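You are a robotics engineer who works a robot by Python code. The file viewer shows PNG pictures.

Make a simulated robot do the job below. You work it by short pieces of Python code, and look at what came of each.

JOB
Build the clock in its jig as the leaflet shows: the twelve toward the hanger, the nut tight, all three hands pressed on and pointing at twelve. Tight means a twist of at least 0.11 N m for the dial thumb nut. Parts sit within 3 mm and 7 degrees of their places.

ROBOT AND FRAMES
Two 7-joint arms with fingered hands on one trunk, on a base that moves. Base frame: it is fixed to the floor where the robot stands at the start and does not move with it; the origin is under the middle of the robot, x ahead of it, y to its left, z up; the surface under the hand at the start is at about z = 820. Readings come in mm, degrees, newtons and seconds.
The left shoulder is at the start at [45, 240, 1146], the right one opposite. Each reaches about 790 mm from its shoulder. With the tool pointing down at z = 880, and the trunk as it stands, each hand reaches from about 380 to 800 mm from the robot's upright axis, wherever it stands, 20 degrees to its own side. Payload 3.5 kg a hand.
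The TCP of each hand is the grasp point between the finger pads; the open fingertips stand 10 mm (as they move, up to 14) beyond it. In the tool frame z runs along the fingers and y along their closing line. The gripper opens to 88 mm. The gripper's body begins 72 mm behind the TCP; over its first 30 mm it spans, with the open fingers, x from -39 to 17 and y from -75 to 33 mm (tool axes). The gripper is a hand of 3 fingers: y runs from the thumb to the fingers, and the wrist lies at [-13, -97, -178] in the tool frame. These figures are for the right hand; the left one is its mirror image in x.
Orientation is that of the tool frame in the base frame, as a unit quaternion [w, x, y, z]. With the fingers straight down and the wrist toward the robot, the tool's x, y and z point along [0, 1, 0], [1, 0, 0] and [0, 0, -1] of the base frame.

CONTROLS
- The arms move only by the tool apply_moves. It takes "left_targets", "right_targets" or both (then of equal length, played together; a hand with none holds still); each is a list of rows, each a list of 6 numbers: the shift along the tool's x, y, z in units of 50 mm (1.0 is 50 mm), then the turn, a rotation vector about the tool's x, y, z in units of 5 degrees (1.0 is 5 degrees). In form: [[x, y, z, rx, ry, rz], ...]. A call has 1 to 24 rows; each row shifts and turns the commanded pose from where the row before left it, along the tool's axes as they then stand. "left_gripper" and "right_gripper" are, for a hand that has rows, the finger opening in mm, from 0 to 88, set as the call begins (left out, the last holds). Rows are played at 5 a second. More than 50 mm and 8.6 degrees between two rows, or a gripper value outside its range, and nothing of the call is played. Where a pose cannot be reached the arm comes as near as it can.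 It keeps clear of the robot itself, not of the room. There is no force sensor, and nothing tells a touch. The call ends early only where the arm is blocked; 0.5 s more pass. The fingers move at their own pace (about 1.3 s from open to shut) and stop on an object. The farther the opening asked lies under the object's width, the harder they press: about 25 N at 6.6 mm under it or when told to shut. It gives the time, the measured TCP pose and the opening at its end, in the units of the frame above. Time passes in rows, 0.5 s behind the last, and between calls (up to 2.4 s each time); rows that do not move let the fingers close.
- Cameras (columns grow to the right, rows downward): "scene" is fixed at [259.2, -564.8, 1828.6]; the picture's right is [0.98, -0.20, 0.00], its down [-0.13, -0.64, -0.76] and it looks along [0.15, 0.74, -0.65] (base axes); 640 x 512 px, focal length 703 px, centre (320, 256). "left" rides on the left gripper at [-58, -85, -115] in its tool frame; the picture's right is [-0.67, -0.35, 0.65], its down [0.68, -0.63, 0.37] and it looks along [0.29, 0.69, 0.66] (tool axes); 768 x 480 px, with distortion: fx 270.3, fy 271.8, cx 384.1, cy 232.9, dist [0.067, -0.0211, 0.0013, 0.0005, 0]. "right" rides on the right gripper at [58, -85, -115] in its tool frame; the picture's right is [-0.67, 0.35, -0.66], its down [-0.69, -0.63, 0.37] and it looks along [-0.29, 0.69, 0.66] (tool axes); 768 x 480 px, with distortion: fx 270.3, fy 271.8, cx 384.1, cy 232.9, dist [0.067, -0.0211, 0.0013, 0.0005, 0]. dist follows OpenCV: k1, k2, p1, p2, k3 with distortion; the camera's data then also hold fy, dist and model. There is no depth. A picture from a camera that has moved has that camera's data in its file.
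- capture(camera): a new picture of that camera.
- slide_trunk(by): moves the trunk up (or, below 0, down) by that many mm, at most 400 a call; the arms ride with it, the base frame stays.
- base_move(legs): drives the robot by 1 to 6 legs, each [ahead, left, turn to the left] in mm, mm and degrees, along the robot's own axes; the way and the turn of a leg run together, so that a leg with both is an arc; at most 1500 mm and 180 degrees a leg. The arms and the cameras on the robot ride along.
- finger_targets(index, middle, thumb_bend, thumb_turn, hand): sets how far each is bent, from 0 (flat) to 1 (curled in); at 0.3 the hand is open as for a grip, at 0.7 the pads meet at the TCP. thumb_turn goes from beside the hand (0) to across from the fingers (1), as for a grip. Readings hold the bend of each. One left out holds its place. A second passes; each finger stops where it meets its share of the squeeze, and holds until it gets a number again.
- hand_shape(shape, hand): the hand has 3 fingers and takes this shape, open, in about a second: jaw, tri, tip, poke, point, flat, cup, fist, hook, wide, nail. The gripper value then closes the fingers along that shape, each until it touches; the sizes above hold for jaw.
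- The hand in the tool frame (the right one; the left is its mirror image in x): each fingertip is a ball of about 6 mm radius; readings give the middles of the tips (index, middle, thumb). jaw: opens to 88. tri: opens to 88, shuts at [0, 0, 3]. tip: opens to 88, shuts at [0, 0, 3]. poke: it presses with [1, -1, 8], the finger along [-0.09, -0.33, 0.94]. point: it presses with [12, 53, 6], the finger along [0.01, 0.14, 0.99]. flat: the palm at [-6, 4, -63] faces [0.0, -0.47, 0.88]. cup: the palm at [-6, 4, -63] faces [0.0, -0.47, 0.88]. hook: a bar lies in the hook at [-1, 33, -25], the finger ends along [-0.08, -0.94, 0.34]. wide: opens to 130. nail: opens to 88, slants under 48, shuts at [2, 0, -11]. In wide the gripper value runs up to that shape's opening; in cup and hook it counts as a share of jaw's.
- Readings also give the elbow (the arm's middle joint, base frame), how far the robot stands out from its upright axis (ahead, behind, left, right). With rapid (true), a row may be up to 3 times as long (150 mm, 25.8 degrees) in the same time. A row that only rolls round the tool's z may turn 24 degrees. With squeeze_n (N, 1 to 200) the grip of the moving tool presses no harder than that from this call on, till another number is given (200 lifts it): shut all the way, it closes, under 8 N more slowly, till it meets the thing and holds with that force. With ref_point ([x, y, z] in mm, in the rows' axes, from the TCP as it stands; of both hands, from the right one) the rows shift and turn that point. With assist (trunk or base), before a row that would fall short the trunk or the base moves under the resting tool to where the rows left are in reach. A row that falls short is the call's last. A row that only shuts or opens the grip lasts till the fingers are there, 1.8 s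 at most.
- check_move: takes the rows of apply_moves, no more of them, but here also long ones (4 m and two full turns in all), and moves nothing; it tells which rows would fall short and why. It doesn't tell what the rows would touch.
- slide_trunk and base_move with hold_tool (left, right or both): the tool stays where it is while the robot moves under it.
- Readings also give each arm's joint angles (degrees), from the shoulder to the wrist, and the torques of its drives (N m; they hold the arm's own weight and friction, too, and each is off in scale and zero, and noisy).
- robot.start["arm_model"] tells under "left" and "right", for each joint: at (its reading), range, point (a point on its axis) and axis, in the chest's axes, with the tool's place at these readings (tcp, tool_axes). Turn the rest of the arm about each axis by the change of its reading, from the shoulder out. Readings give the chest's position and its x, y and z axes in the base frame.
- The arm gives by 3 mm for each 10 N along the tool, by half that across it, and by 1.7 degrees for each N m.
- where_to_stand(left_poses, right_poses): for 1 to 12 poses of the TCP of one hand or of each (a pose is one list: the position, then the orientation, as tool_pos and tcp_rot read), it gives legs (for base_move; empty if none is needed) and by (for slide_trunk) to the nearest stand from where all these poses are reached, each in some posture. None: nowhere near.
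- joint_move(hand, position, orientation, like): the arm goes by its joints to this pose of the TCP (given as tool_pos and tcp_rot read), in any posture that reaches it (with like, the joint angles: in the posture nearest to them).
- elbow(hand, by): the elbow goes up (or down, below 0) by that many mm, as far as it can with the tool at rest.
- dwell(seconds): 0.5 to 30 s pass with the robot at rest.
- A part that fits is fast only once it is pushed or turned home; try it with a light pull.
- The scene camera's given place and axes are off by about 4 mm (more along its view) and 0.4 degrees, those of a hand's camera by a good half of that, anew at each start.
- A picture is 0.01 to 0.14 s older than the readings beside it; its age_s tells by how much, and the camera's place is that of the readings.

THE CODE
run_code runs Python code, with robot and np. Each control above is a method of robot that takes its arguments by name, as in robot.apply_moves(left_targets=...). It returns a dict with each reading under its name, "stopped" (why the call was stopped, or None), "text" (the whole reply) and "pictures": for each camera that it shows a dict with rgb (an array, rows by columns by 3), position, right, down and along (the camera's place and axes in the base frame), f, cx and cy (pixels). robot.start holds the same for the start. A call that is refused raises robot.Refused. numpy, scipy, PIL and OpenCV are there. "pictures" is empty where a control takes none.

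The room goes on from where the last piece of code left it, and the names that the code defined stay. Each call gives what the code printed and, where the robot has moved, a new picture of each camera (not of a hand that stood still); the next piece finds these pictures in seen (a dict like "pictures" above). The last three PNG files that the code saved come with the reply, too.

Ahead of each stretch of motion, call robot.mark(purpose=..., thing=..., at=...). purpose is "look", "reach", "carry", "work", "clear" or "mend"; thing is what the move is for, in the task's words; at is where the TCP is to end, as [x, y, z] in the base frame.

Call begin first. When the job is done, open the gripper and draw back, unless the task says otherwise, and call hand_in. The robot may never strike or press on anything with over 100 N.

Request:
begin()

```text
The code runs in /workdir/runs/start0.
t: 0.0
left_tool_pos: [359.3, 431.3, 1093.1]
left_tcp_rot: [0.001, 0.708, 0.707, 0.0]
left_gripper_width: 87.4
left_shape: jaw
left_bend: [0.3, 0.3, 0.3, 0.97]
left_fingertips: [[-4.9, 49.5, 2.3], [8.4, 50.7, 2.8], [0.0, -50.2, 1.5]]
left_joint angles: [-21.1, 84.5, 57.3, 125.3, 118.3, -98.9, 57.0]
left_joint torques: [2.67, 8.59, 5.1, -0.49, -0.13, 0.22, 0.05]
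left_elbow: [24.5, 542.1, 1146.6]
right_tool_pos: [464.1, 58.0, 1061.3]
right_tcp_rot: [-0.001, 0.707, 0.707, 0.0]
right_gripper_width: 87.6
right_shape: jaw
right_bend: [0.3, 0.3, 0.3, 0.97]
right_fingertips: [[5.4, 49.0, 2.7], [-9.1, 49.7, 2.7], [0.2, -49.9, 0.5]]
right_joint angles: [123.6, 33.4, -89.8, 104.2, -130.0, 92.8, -107.3]
right_joint torques: [11.98, 4.55, 7.21, -2.8, -0.21, -0.26, 0.05]
right_elbow: [343.7, -234.9, 1307.0]
trunk travel left (down, up): [-225.0, 230.0]
robot x, y, heading: [-0.9, 0.0, -0.1]
stands out: [528.0, 230.0, 607.0, 307.0]
chest position: [14.6, 1.2, 1147.3]
chest axes: [[0.9899, -0.0003, -0.1421], [0.0, 1.0, -0.0018], [0.1421, 0.0018, 0.9899]]
at 0 s; pictures: scene, right, left
```

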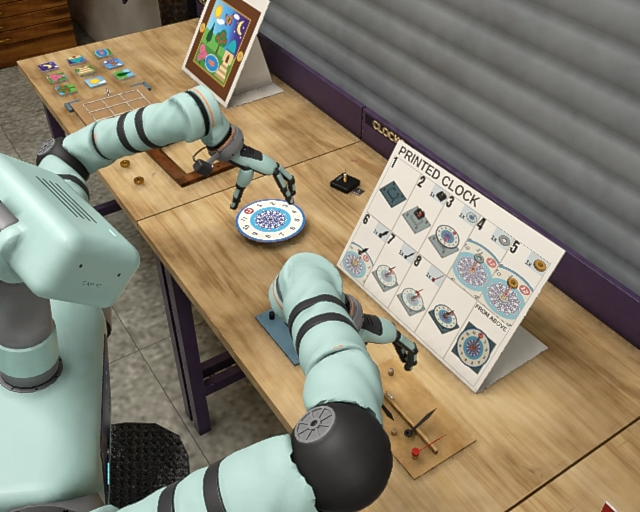

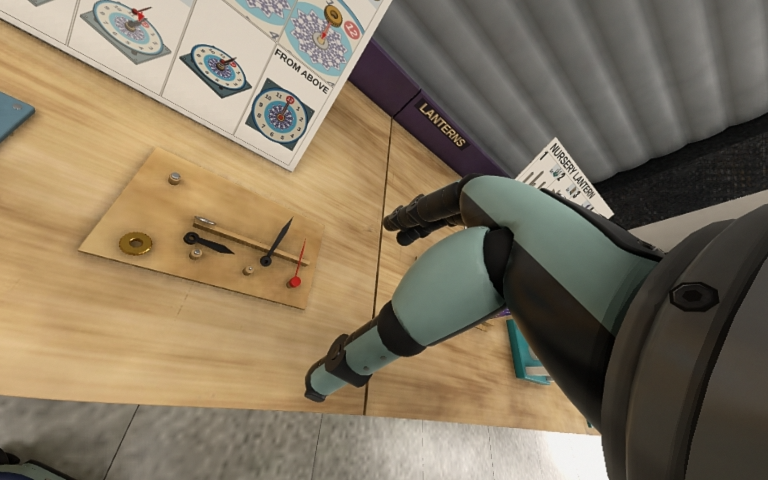

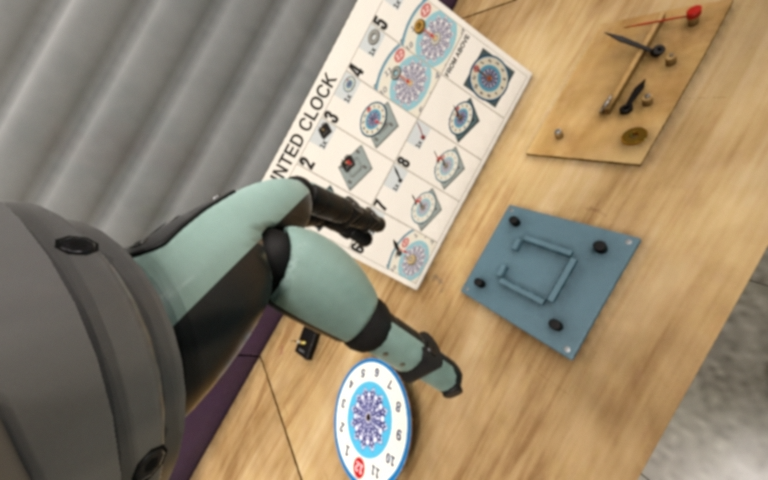

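```python
import cv2, json
from PIL import Image
print(robot.start.keys())
print(json.dumps(robot.start['arm_model'],default=lambda o:o.tolist()))
P0=robot.start['pictures']
for k,v in P0.items():
    print(k,{a:(b if a!='rgb' else b.shape) for a,b in v.items()})
def crop(pic,box,s,name):
    rgb=pic['rgb'] if isinstance(pic,dict) else pic
    im=Image.fromarray(rgb).crop(box)
    im=im.resize((int(im.width*s),int(im.height*s)),Image.LANCZOS); im.save(name)
crop(P0['scene'],(330,130,570,400),5,'a.png')
crop(P0['left'],(260,0,550,300),4,'b.png')
crop(P0['right'],(60,0,400,320),4,'c.png')
```

```text
dict_keys(['stopped', 'text', 't', 'left_tool_pos', 'left_tcp_rot', 'left_gripper_width', 'left_shape', 'left_bend', 'left_fingertips', 'left_joint angles', 'left_joint torques', 'left_elbow', 'right_tool_pos', 'right_tcp_rot', 'right_gripper_width', 'right_shape', 'right_bend', 'right_fingertips', 'right_joint angles', 'right_joint torques', 'right_elbow', 'trunk travel left (down, up)', 'robot x, y, heading', 'stands out', 'chest position', 'chest axes', 'pictures', 'arm_model'])
{"left": {"at": [-21.09, 84.53, 57.34, 125.31, 118.25, -98.94, 57.0], "range": [[-66.0, 170.0], [-23.0, 147.0], [-147.0, 147.0], [2.0, 144.0], [-164.0, 164.0], [-164.0, 164.0], [-172.0, 172.0]], "point": [[37.1, 170.9, 1.2], [29.9, 237.9, 2.6], [17.4, 327.2, -3.7], [10.7, 539.8, -0.8], [86.2, 524.8, 56.5], [225.8, 437.9, 160.2], [264.9, 438.0, 121.5]], "axis": [[0.0009, -0.9548, -0.2972], [0.9338, 0.1072, -0.3414], [0.1387, -0.9879, 0.0692], [0.6081, 0.0298, -0.7933], [-0.7181, 0.4468, -0.5336], [-0.8666, -0.4708, -0.1653], [-0.7104, -0.0019, 0.7038]], "slides": [false, false, false, false, false, false, false], "tcp": [347.2, 425.7, -1.9], "tool_axes": [[0.0004, 1.0, 0.0031], [0.9896, -0.0009, 0.1437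], [0.1437, 0.003, -0.9896]]}, "right": {"at": [123.64, 33.36, -89.8, 104.2, -129.99, 92.79, -107.32], "range": [[-66.0, 170.0], [-23.0, 147.0], [-147.0, 147.0], [2.0, 144.0], [-164.0, 164.0], [-164.0, 164.0], [-172.0, 172.0]], "point": [[37.2, -175.1, 0.6], [53.7, -233.4, 30.1], [125.8, -243.3, 83.6], [300.8, -238.5, 204.6], [327.2, -146.8, 195.3], [332.5, 40.2, 142.3], [371.5, 40.3, 103.5]], "axis": [[-0.0004, -0.9559, 0.2938], [0.5558, -0.2445, -0.7945], [0.7983, -0.1096, 0.5922], [-0.5566, 0.2412, 0.795], [0.0271, 0.9617, -0.2728], [-0.2276, 0.2603, -0.9383], [0.7097, 0.0024, -0.7045]], "slides": [false, false, false, false, false, false, false], "tcp": [453.8, 53.4, -19.8], "tool_axes": [[-0.0006, 1.0, 0.0028], [0.9898, 0.0002, 0.1428], [0.1428, 0.0029, -0.9898]]}}
scene {'position': array([ 259.2, -564.8, 1828.6]), 'right': array([ 0.9801, -0.1986,  0.    ]), 'down': array([-0.1297, -0.6401, -0.7572]), 'along': array([ 0.1504,  0.7421, -0.6532]), 'f': 703.4, 'cx': 320.0, 'cy': 256.0, 'age_s': 0.075, 'rgb': (512, 640, 3)}
right {'position': array([ 378.6,  116.4, 1177.1]), 'right': array([ 0.3499, -0.6698,  0.655 ]), 'down': array([-0.6304, -0.6855, -0.3642]), 'along': array([ 0.6929, -0.2855, -0.6621]), 'f': 270.3, 'cx': 384.1, 'cy': 232.9, 'fy': 271.8, 'dist': array([ 0.067 , -0.0211,  0.0013,  0.0005,  0.    ]), 'model': 'radial', 'age_s': 0.051, 'rgb': (480, 768, 3)}
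left {'position': array([ 275.3,  370.3, 1207.1]), 'right': array([-0.3493, -0.6698, -0.6552]), 'down': array([-0.6283,  0.6862, -0.3665]), 'along': array([ 0.6952,  0.2836, -0.6606]), 'f': 270.3, 'cx': 384.1, 'cy': 232.9, 'fy': 271.8, 'dist': array([ 0.067 , -0.0211,  0.0013,  0.0005,  0.    ]), 'model': 'radial', 'age_s': 0.031, 'rgb': (480, 768, 3)}
at 0 s; pictures: a.png, b.png, c.png
```

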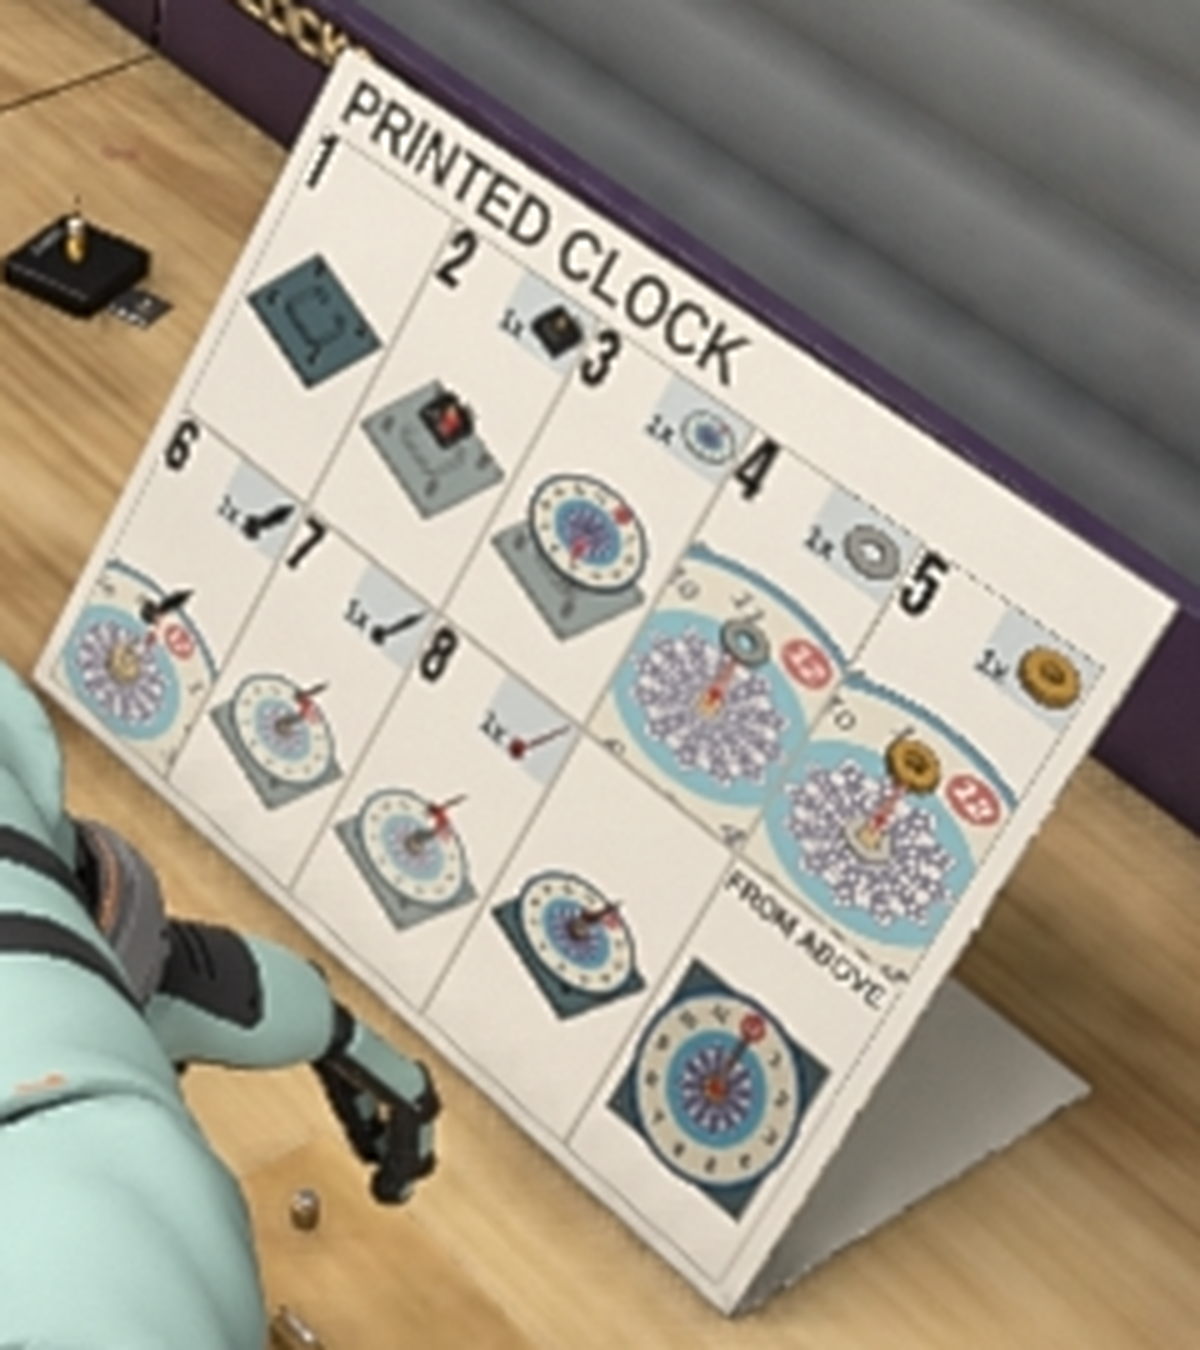

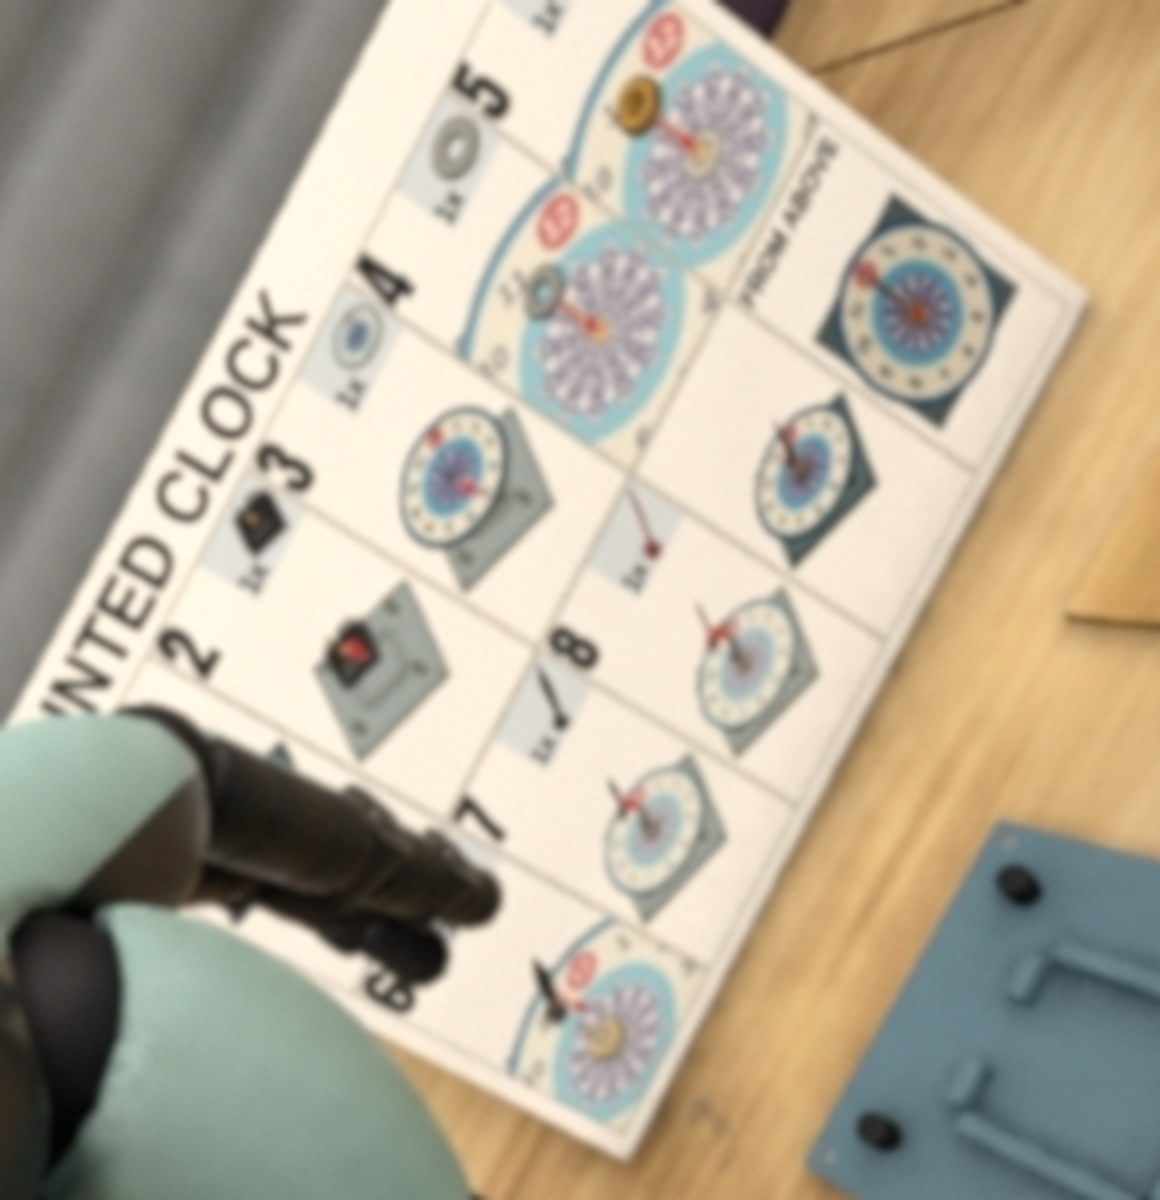

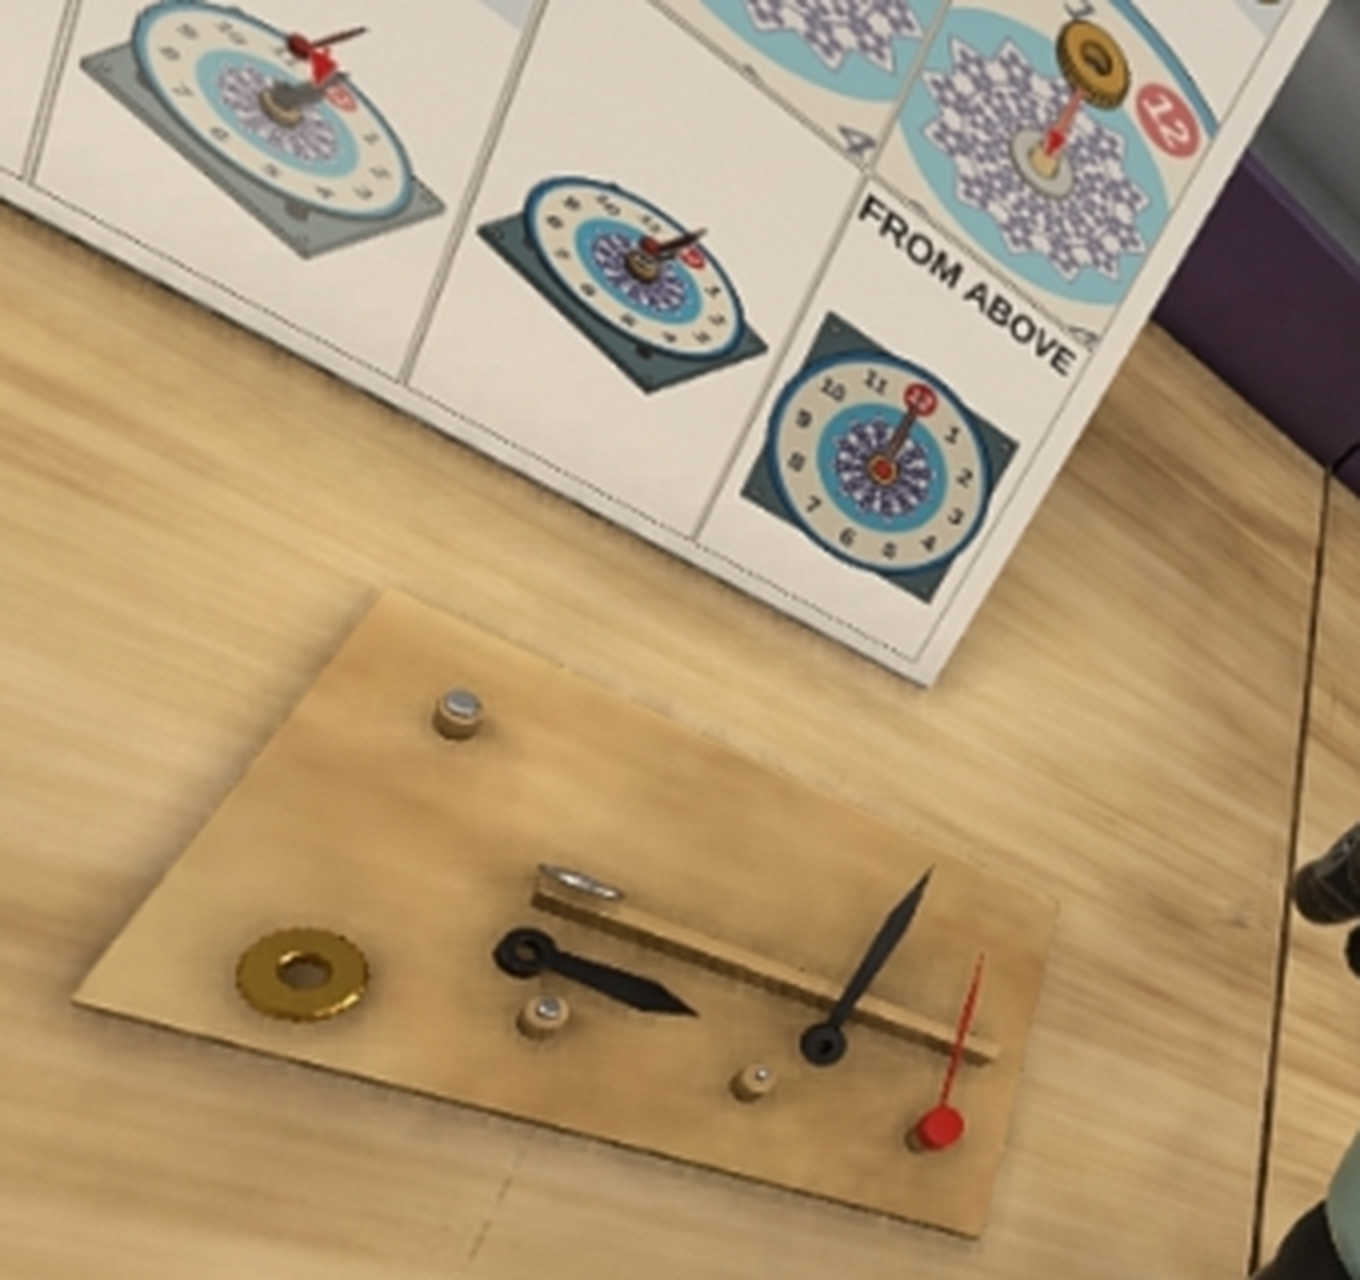

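```python
def Kof(p):
    return np.array([[p['f'],0,p['cx']],[0,p.get('fy',p['f']),p['cy']],[0,0,1.]])
def Dof(p):
    return np.array(p.get('dist',np.zeros(5)),float)
def Rof(p):
    R=np.array([p['right'],p['down'],p['along']],float)
    U,S,Vt=np.linalg.svd(R); return U@Vt
def ray(p,u,v):
    n=cv2.undistortPointsIter(np.array([[[u,v]]],float),Kof(p),Dof(p),None,None,(cv2.TERM_CRITERIA_COUNT|cv2.TERM_CRITERIA_EPS,100,1e-10)).ravel()
    d=Rof(p).T@np.array([n[0],n[1],1.]); return np.array(p['position'],float),d/np.linalg.norm(d)
def onz(p,u,v,z):
    o,d=ray(p,u,v); return o+d*(z-o[2])/d[2]
def proj(p,X):
    X=np.atleast_2d(np.array(X,float)); Xc=(X-p['position'])@Rof(p).T
    x=Xc[:,0]/Xc[:,2]; y=Xc[:,1]/Xc[:,2]; k1,k2,p1,p2,k3=Dof(p); r2=x*x+y*y
    rad=1+k1*r2+k2*r2**2+k3*r2**3
    xd=x*rad+2*p1*x*y+p2*(r2+2*x*x); yd=y*rad+p1*(r2+2*y*y)+2*p2*x*y
    K=Kof(p); uv=np.stack([K[0,0]*xd+K[0,2],K[1,1]*yd+K[1,2]],1)
    return uv
def tri(obs):
    A=np.zeros((3,3));b=np.zeros(3);rs=[]
    for p,u,v in obs:
        o,d=ray(p,u,v);M=np.eye(3)-np.outer(d,d);A+=M;b+=M@o;rs.append((o,d))
    X=np.linalg.solve(A,b)
    return X,[round(float(np.linalg.norm(np.cross(X-o,d))),2) for o,d in rs]
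def ortho(p,x0,x1,y0,y1,z,s,name=None,grid=10):
    # top view: picture up = +x, picture left = +y
    H=int((x1-x0)*s);W=int((y1-y0)*s)
    xs=x1-(np.arange(H)+.5)/s; ys=y1-(np.arange(W)+.5)/s
    XX,YY=np.meshgrid(xs,ys,indexing='ij')
    uv=proj(p,np.stack([XX.ravel(),YY.ravel(),np.full(XX.size,z)],1))
    im=cv2.remap(p['rgb'],uv[:,0].reshape(H,W).astype(np.float32),uv[:,1].reshape(H,W).astype(np.float32),cv2.INTER_CUBIC)
    if name:
        o=im.copy()
        if grid:
            for x in np.arange(np.ceil(x0/grid)*grid,x1,grid):
                r=int((x1-x)*s); cv2.line(o,(0,r),(12,r),(255,255,0),1); cv2.putText(o,str(int(x)),(14,r+4),0,0.4,(255,255,0),1)
            for y in np.arange(np.ceil(y0/grid)*grid,y1,grid):
                c=int((y1-y)*s); cv2.line(o,(c,0),(c,12),(255,255,0),1); cv2.putText(o,str(int(y)),(c-12,24),0,0.4,(255,255,0),1)
            for x in np.arange(np.ceil(x0/grid)*grid,x1,grid):
                for y in np.arange(np.ceil(y0/grid)*grid,y1,grid):
                    cv2.circle(o,(int((y1-y)*s),int((x1-x)*s)),1,(0,255,0),-1)
        Image.fromarray(o).save(name)
    return im
def zoom(p,box,s,name,marks=None,step=10):
    rgb=p['rgb']; x0,y0,x1,y1=box
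    im=cv2.resize(rgb[y0:y1,x0:x1],None,fx=s,fy=s,interpolation=cv2.INTER_CUBIC)
    for u in range((x0//step+1)*step,x1,step):
        c=int((u-x0+.5)*s); cv2.line(im,(c,0),(c,8),(255,255,0),1); cv2.putText(im,str(u),(c-12,20),0,0.4,(255,255,0),1)
    for v in range((y0//step+1)*step,y1,step):
        c=int((v-y0+.5)*s); cv2.line(im,(0,c),(8,c),(255,255,0),1); cv2.putText(im,str(v),(10,c+4),0,0.4,(255,255,0),1)
    if marks is not None:
        for u,v in marks: cv2.circle(im,(int((u-x0+.5)*s),int((v-y0+.5)*s)),2,(0,255,0),-1)
    if name: Image.fromarray(im).save(name)
    return im
np.set_printoptions(precision=2,suppress=True,linewidth=160)
zoom(P0['scene'],(225,160,375,260),8,'a.png')
zoom(P0['left'],(450,190,650,370),6,'b.png')
zoom(P0['scene'],(360,350,490,490),8,'c.png')
```

```text
at 0 s; pictures: a.png, b.png, c.png
```

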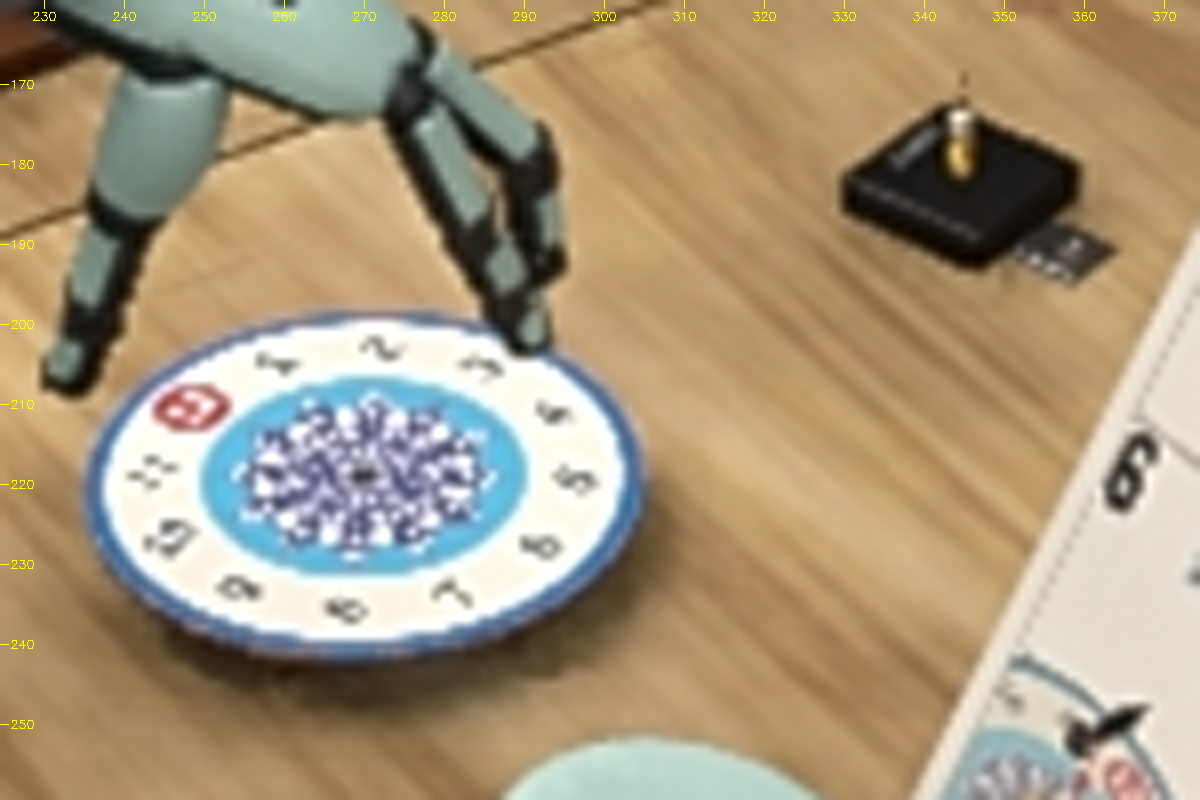

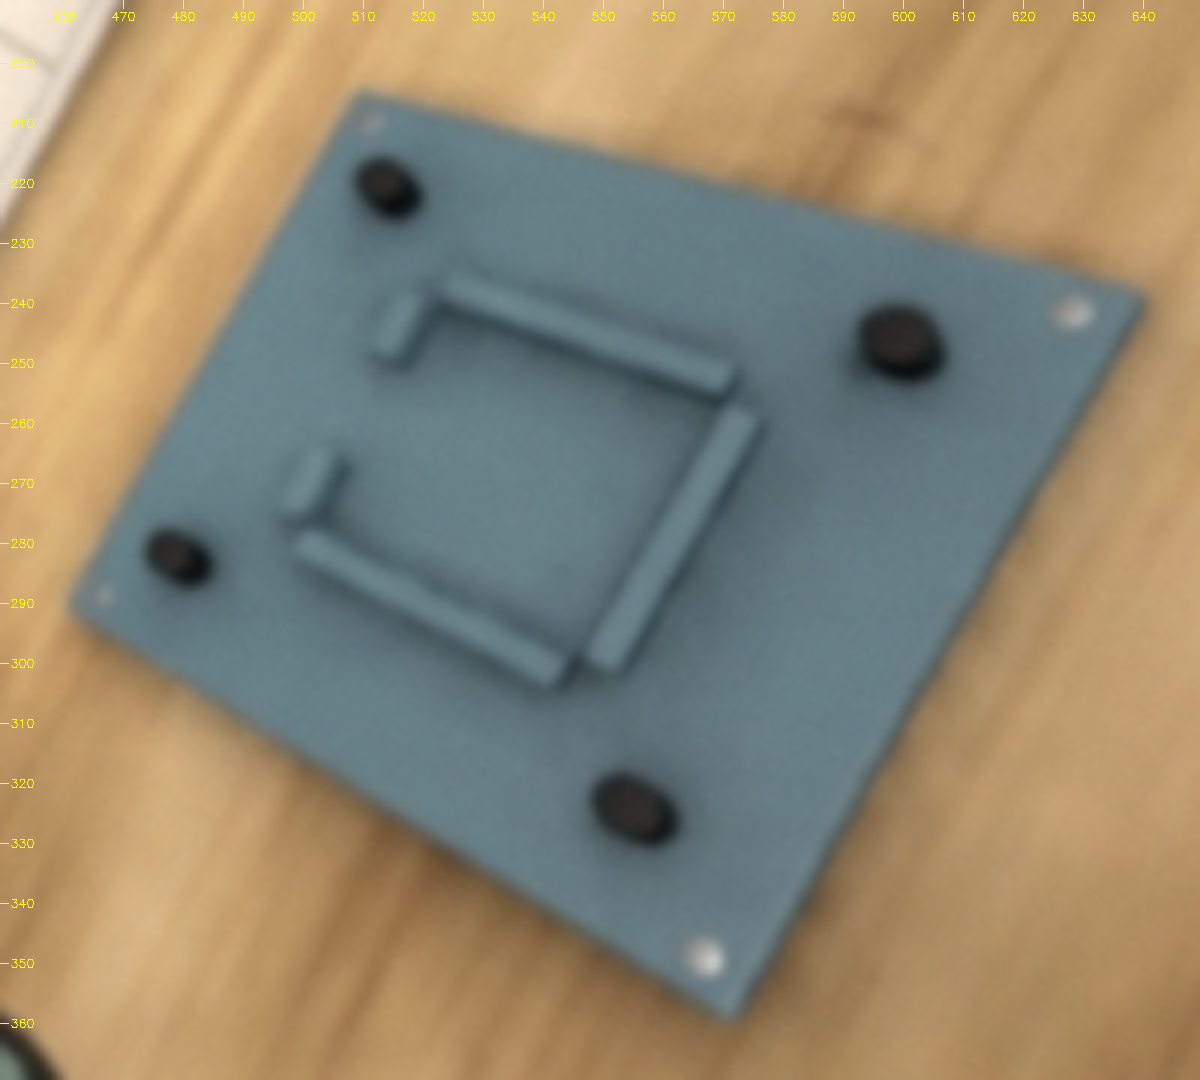

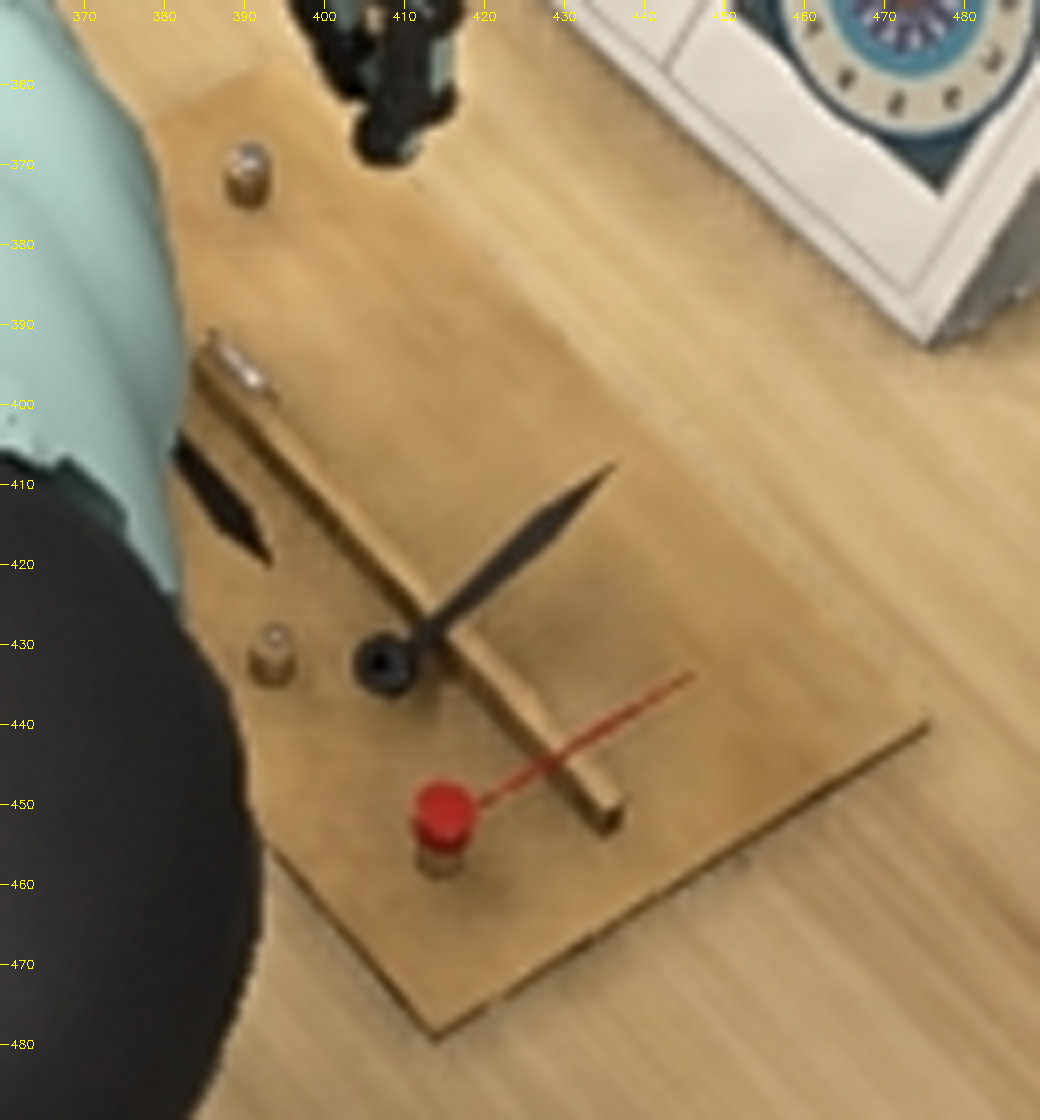

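```python
zoom(P0['left'],(520,0,740,170),6,'a.png')
zoom(P0['left'],(280,310,430,480),7,'b.png')
zoom(P0['right'],(110,160,330,310),6,'c.png')
```

```text
at 0 s; pictures: a.png, b.png, c.png
```

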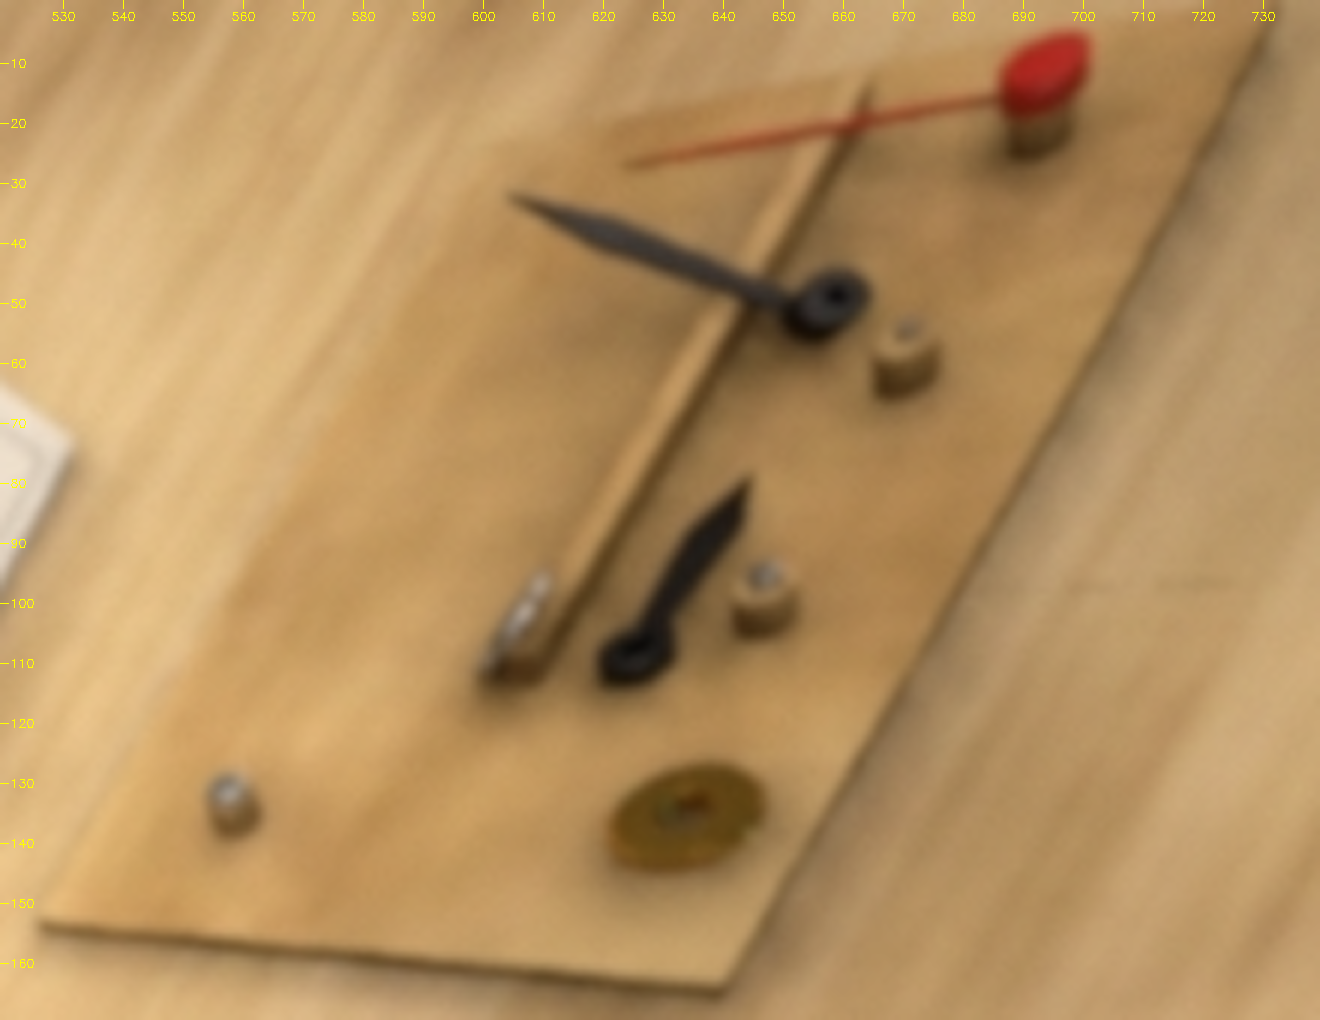

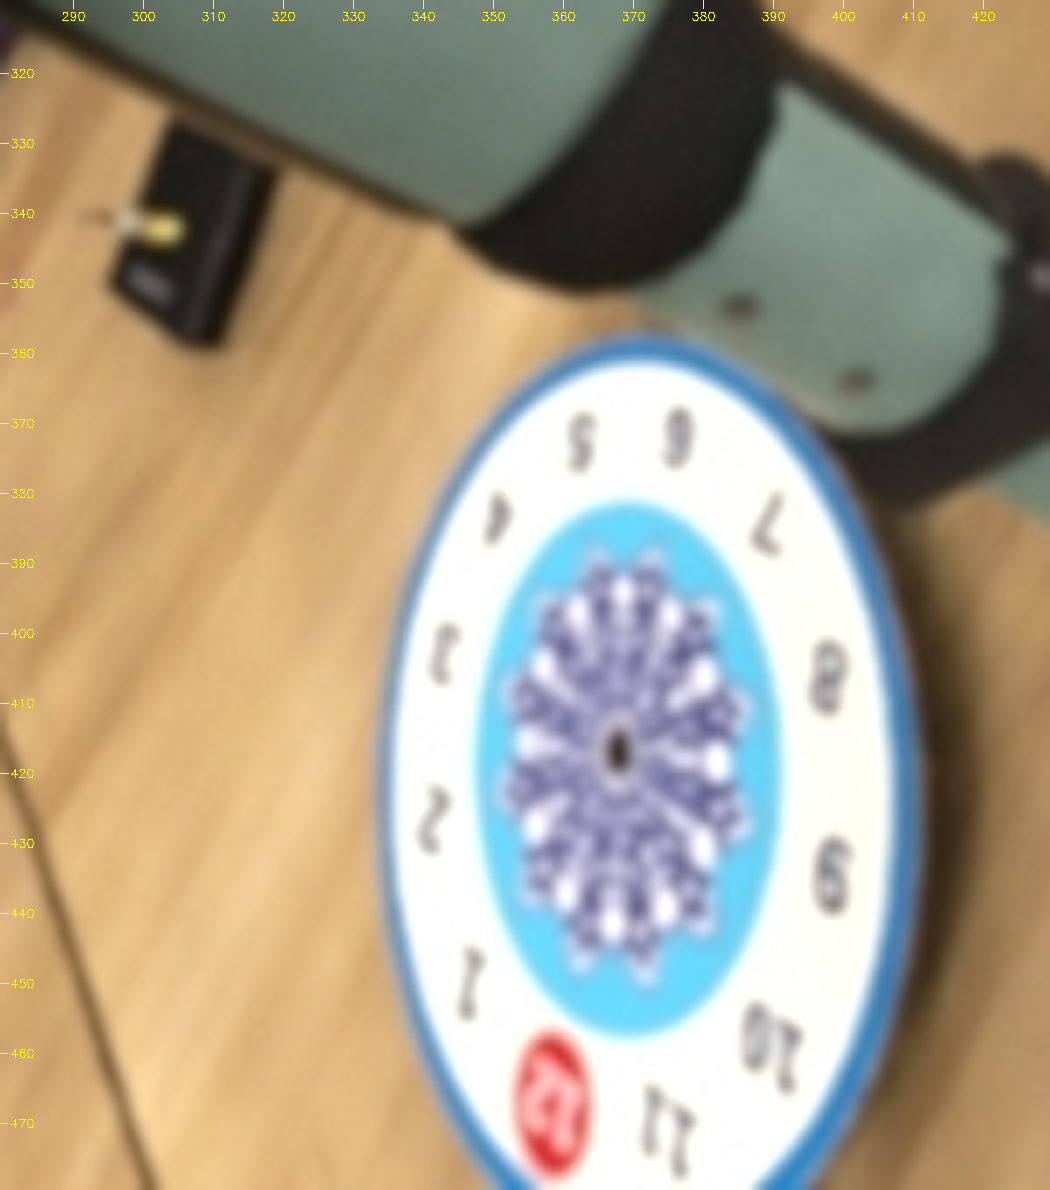

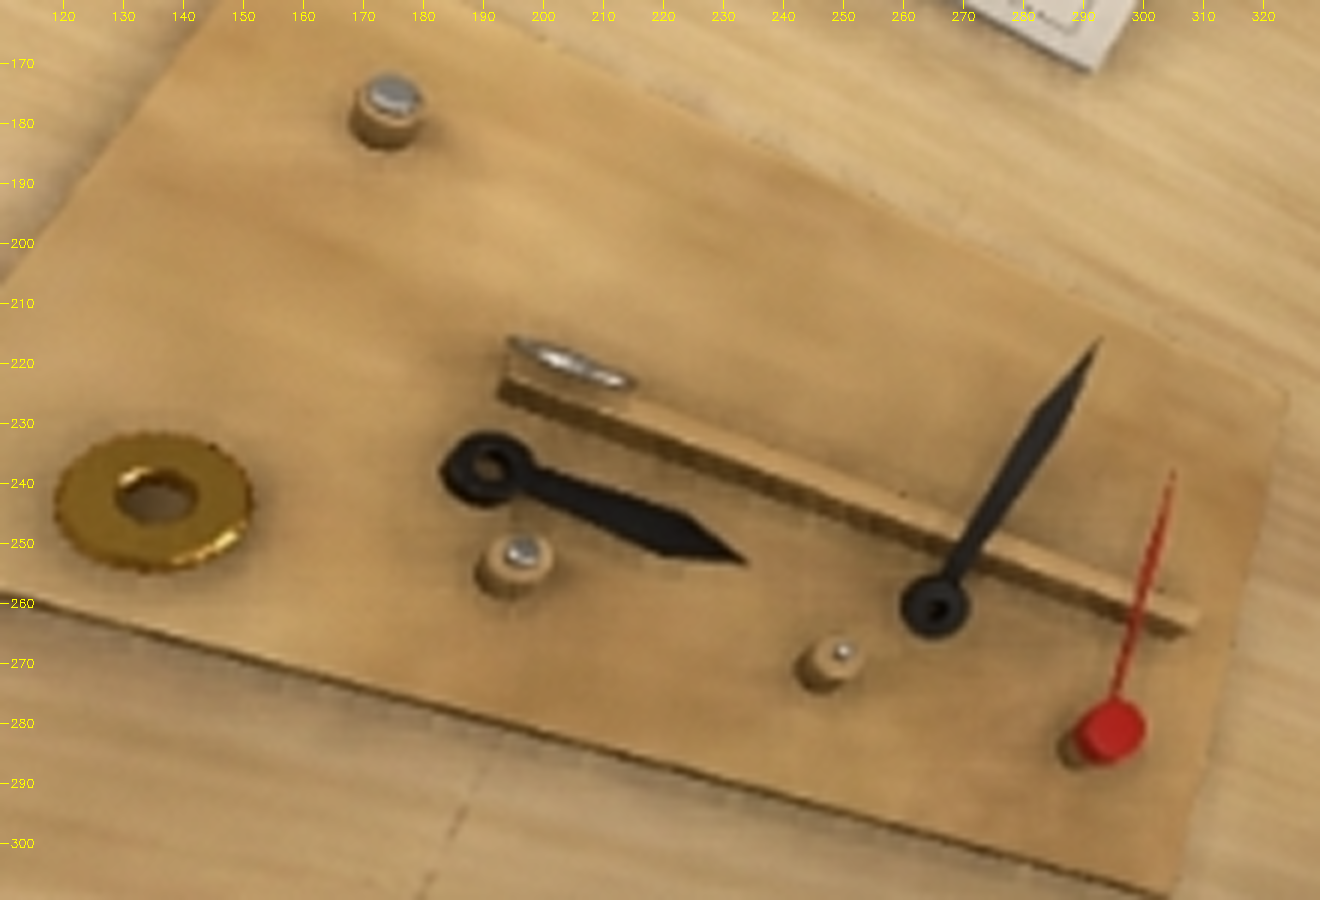

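```python
S,L,R=P0['scene'],P0['left'],P0['right']
T={
'sec top':[(S,414.5,450.5),(L,694,10.5),(R,295.3,281)],
'sec tip':[(S,446,433.7),(L,623,27),(R,305.2,237)],
'min tip':[(S,436.5,407.3),(L,604,32),(R,293.2,215.5)],
'min hub':[(S,407,432.3),(L,658.5,48.7),(R,265.7,260.8)],
'hr tip':[(S,393.5,420),(L,644.3,79),(R,234.3,253.5)],
'hr hub':[(L,625.7,107.5),(R,191,236.3)],
'peg washer':[(S,390.5,369.3),(L,557.5,131.3),(R,175,175)],
'peg min':[(S,394,429),(L,671,54.3),(R,250,268)],
'peg hr':[(L,647,95),(R,196.5,251)],
'nut':[(L,634,134),(R,135.5,242)],
'washer':[(S,389.5,395.3),(L,606,103),(R,204.5,220)],
'tray c1':[(S,413.7,479),(R,304.5,308.5)],
'tray c2':[(S,475.7,440),(R,324,226)],
'tray c3':[(L,526,153.5),(R,156,147.5)],
'tray c4':[(L,640,164.5),(R,78,250)],
'dial c':[(S,269.8,218.7),(L,367.8,417)],
'dial 12':[(S,248.2,210.3),(L,358.5,467.3)],
'shaft tip':[(S,345,168.5),(L,290.5,340.5)],
'shaft white top':[(S,344.5,173.7),(L,297,341)],
'shaft base':[(S,344.4,181),(L,304.5,342.3)],
}
for k,o in T.items(): print(k,*tri(o))
for k,(u,v) in {'j1':(511.3,209.7),'j2':(628.3,241.7),'j3':(567,349),'j4':(466.7,288.7)}.items(): print(k,onz(L,u,v,824))
zoom(S,(245,290,325,380),10,'a.png')
zoom(R,(0,80,60,150),10,'b.png')
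ortho(L,380,620,100,340,826,4,'c.png',20);
```

```text
sec top [540.42  48.68 848.69] [1.97, 1.4, 2.91]
sec tip [603.36  73.94 843.06] [2.84, 1.68, 3.5]
min tip [594.24 107.06 873.25] [2.52, 1.5, 3.66]
min hub [541.24  91.34 839.27] [2.2, 1.56, 3.13]
hr tip [527.43 123.81 832.31] [1.55, 1.09, 2.35]
hr hub [508.08 167.05 844.43] [1.55, 1.55]
peg washer [548.93 223.26 845.7 ] [2.41, 1.44, 3.64]
peg min [520.33  98.89 843.83] [2.07, 1.7, 3.21]
peg hr [497.16 151.62 851.56] [1.28, 1.28]
nut [473.56 191.72 845.26] [1.23, 1.23]
washer [531.96 169.55 842.53] [2.37, 1.76, 3.7]
tray c1 [531.17  12.85 823.65] [2.12, 2.12]
tray c2 [654.7   62.85 824.59] [2.36, 2.36]
tray c3 [566.12 263.21 835.73] [1.1, 1.1]
tray c4 [445.9  213.92 834.67] [1.16, 1.16]
dial c [396.46 680.86 861.8 ] [0.57, 0.57]
dial 12 [352.33 711.55 869.61] [0.23, 0.23]
shaft tip [600.49 815.69 878.43] [2.48, 2.48]
shaft white top [598.69 812.43 865.63] [2.63, 2.63]
shaft base [599.34 814.26 844.35] [1.47, 1.47]
j1 [515.82 335.38 824.  ]
j2 [390.37 284.61 824.  ]
j3 [339.45 409.99 824.  ]
j4 [464.81 460.73 824.  ]
at 0 s; pictures: a.png, b.png, c.png
```

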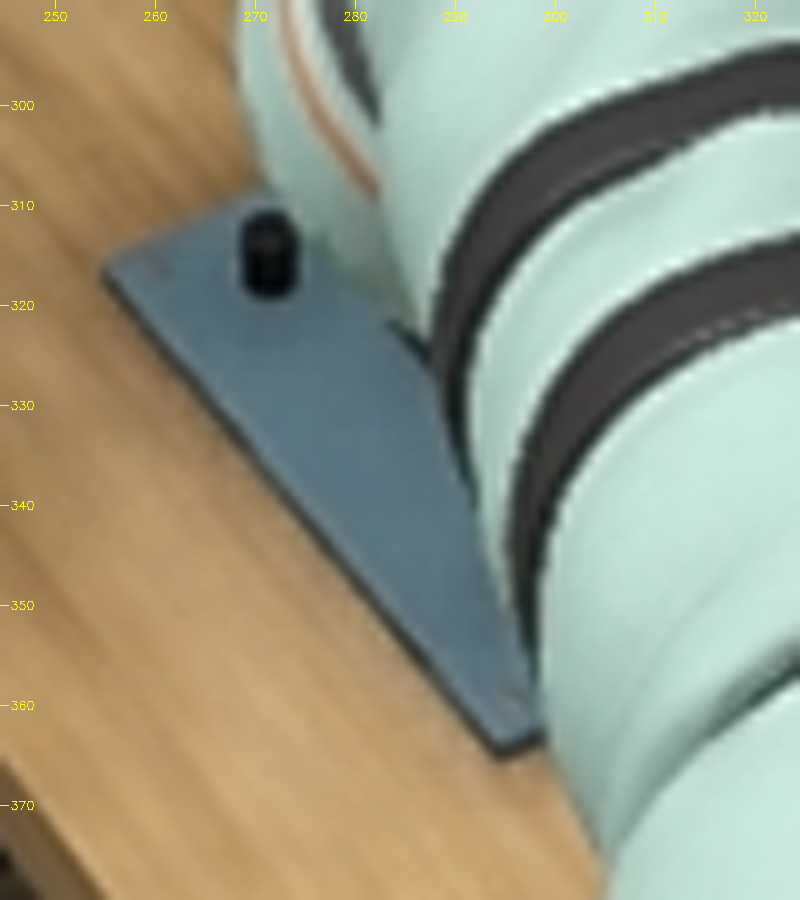

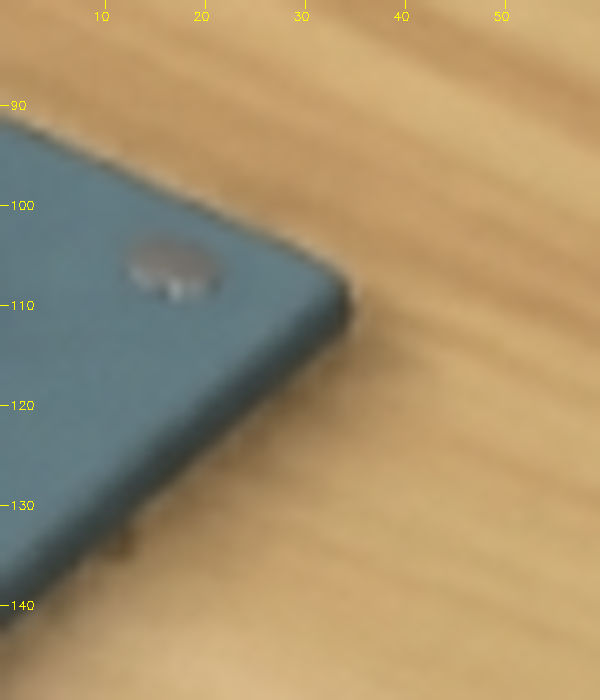

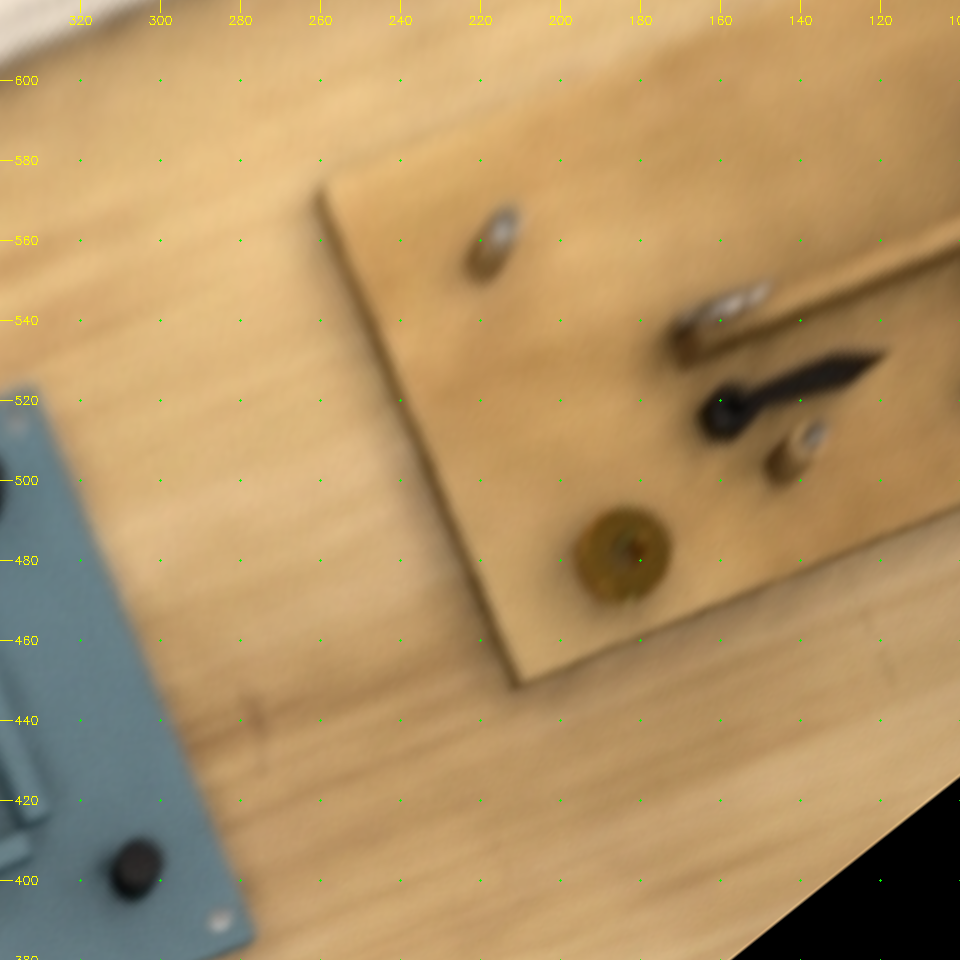

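```python
from scipy.optimize import least_squares
from scipy.spatial.transform import Rotation as Rot
def zs(x,y): return (225+x/8-.5,160+y/8-.5)
def zl(x,y): return (280+x/7-.5,310+y/7-.5)
numS={12:zs(190,407),1:zs(277,362),2:zs(381,348),3:zs(482,367),4:zs(553,413),5:zs(574,478),6:zs(540,545),7:zs(452,594),8:zs(345,610),9:zs(238,589),10:zs(168,538),11:zs(153,470)}
numL={12:zl(553,1104),1:zl(470,985),2:zl(433,820),3:zl(444,653),4:zl(497,518),5:zl(581,442),6:zl(678,437),7:zl(768,524),8:zl(828,678),9:zl(831,876),10:zl(772,1047),11:zl(668,1130)}
for k in numS: print(k,*tri([(S,*numS[k]),(L,*numL[k])]))
def dialpts(q,r,ks):
    Rm=Rot.from_rotvec(q[3:6]).as_matrix()
    return np.array([q[:3]+Rm@np.array([r*np.cos(-k*np.pi/6),r*np.sin(-k*np.pi/6),0]) for k in ks])
ks=list(numS)
def res(q):
    X=dialpts(q,q[6],ks)
    return np.r_[(proj(S,X)-np.array([numS[k] for k in ks])).ravel(),(proj(L,X)-np.array([numL[k] for k in ks])).ravel()]
sol=least_squares(res,[396,681,860,0,0,2.5,54]);q=sol.x;Rm=Rot.from_rotvec(q[3:6]).as_matrix()
print(q,Rm,np.std(sol.fun))
for p,uv in [(S,zs(84,485)),(S,zs(646,480)),(L,zl(640,335)),(L,zl(378,790)),(L,zl(920,790))]:
    o,d=ray(p,*uv);n=Rm[:,2];X=o+d*((q[:3]-o)@n)/(d@n);print(X,np.linalg.norm(X-q[:3]))
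for p,uv in [(R,(0,396)),(R,(364,415)),(L,(641,479)),(L,(767,253)),(S,(140,222)),(S,(290,433))]: print(onz(p,*uv,820))
for p,uv in [(S,(337,266)),(S,(475.5,393)),(L,(416,289)),(L,(531,73)),(R,(291.5,171))]: print('leaf',onz(p,*uv,820))
print(tri([(S,396,139),(L,262,180)]))
ortho(S,300,700,560,900,822,3,'a.png',20);
ortho(L,300,700,560,900,822,3,'b.png',20);
```

```text
12 [352.5  712.07 869.02] [0.19, 0.19]
1 [379.3  733.28 864.39] [1.15, 1.15]
2 [410.02 737.89 861.32] [1.24, 1.24]
3 [437.71 727.05 858.42] [1.13, 1.13]
4 [454.09 702.2  857.8 ] [1.16, 1.16]
5 [454.87 672.28 857.18] [1.05, 1.05]
6 [440.7  645.09 857.12] [0.58, 0.58]
7 [413.87 629.41 857.03] [0.03, 0.03]
8 [384.   627.16 858.01] [0.06, 0.06]
9 [356.62 639.32 860.41] [0.41, 0.41]
10 [340.28 661.29 863.71] [0.42, 0.42]
11 [338.95 686.29 868.27] [0.12, 0.12]
[396.93 682.67 859.42  -0.01  -0.01   2.39  57.98] [[-0.73 -0.68 -0.01]
 [ 0.68 -0.73 -0.  ]
 [-0.   -0.01  1.  ]] 0.41100903480074297
[320.06 695.53 858.95] 77.94035655576123
[474.72 665.3  859.87] 79.69947467722668
[462.65 643.87 859.69] 76.31885261708885
[422.09 752.94 859.92] 74.6391993404004
[359.91 615.33 858.85] 76.85299348566072
[349.65 163.8  820.  ]
[ 475.26 -141.42  820.  ]
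[236.59 436.75 820.  ]
[320.57 229.46 820.  ]
[105.2  782.94 820.  ]
[349.99 139.92 820.  ]
leaf [520.85 541.47 820.  ]
leaf [689.77 157.7  820.  ]
leaf [525.33 535.03 820.  ]
leaf [698.25 146.28 820.  ]
leaf [697.57 159.41 820.  ]
(array([ 633.37,  542.81, 1107.85]), [12.46, 12.46])
at 0 s; pictures: a.png, b.png
```

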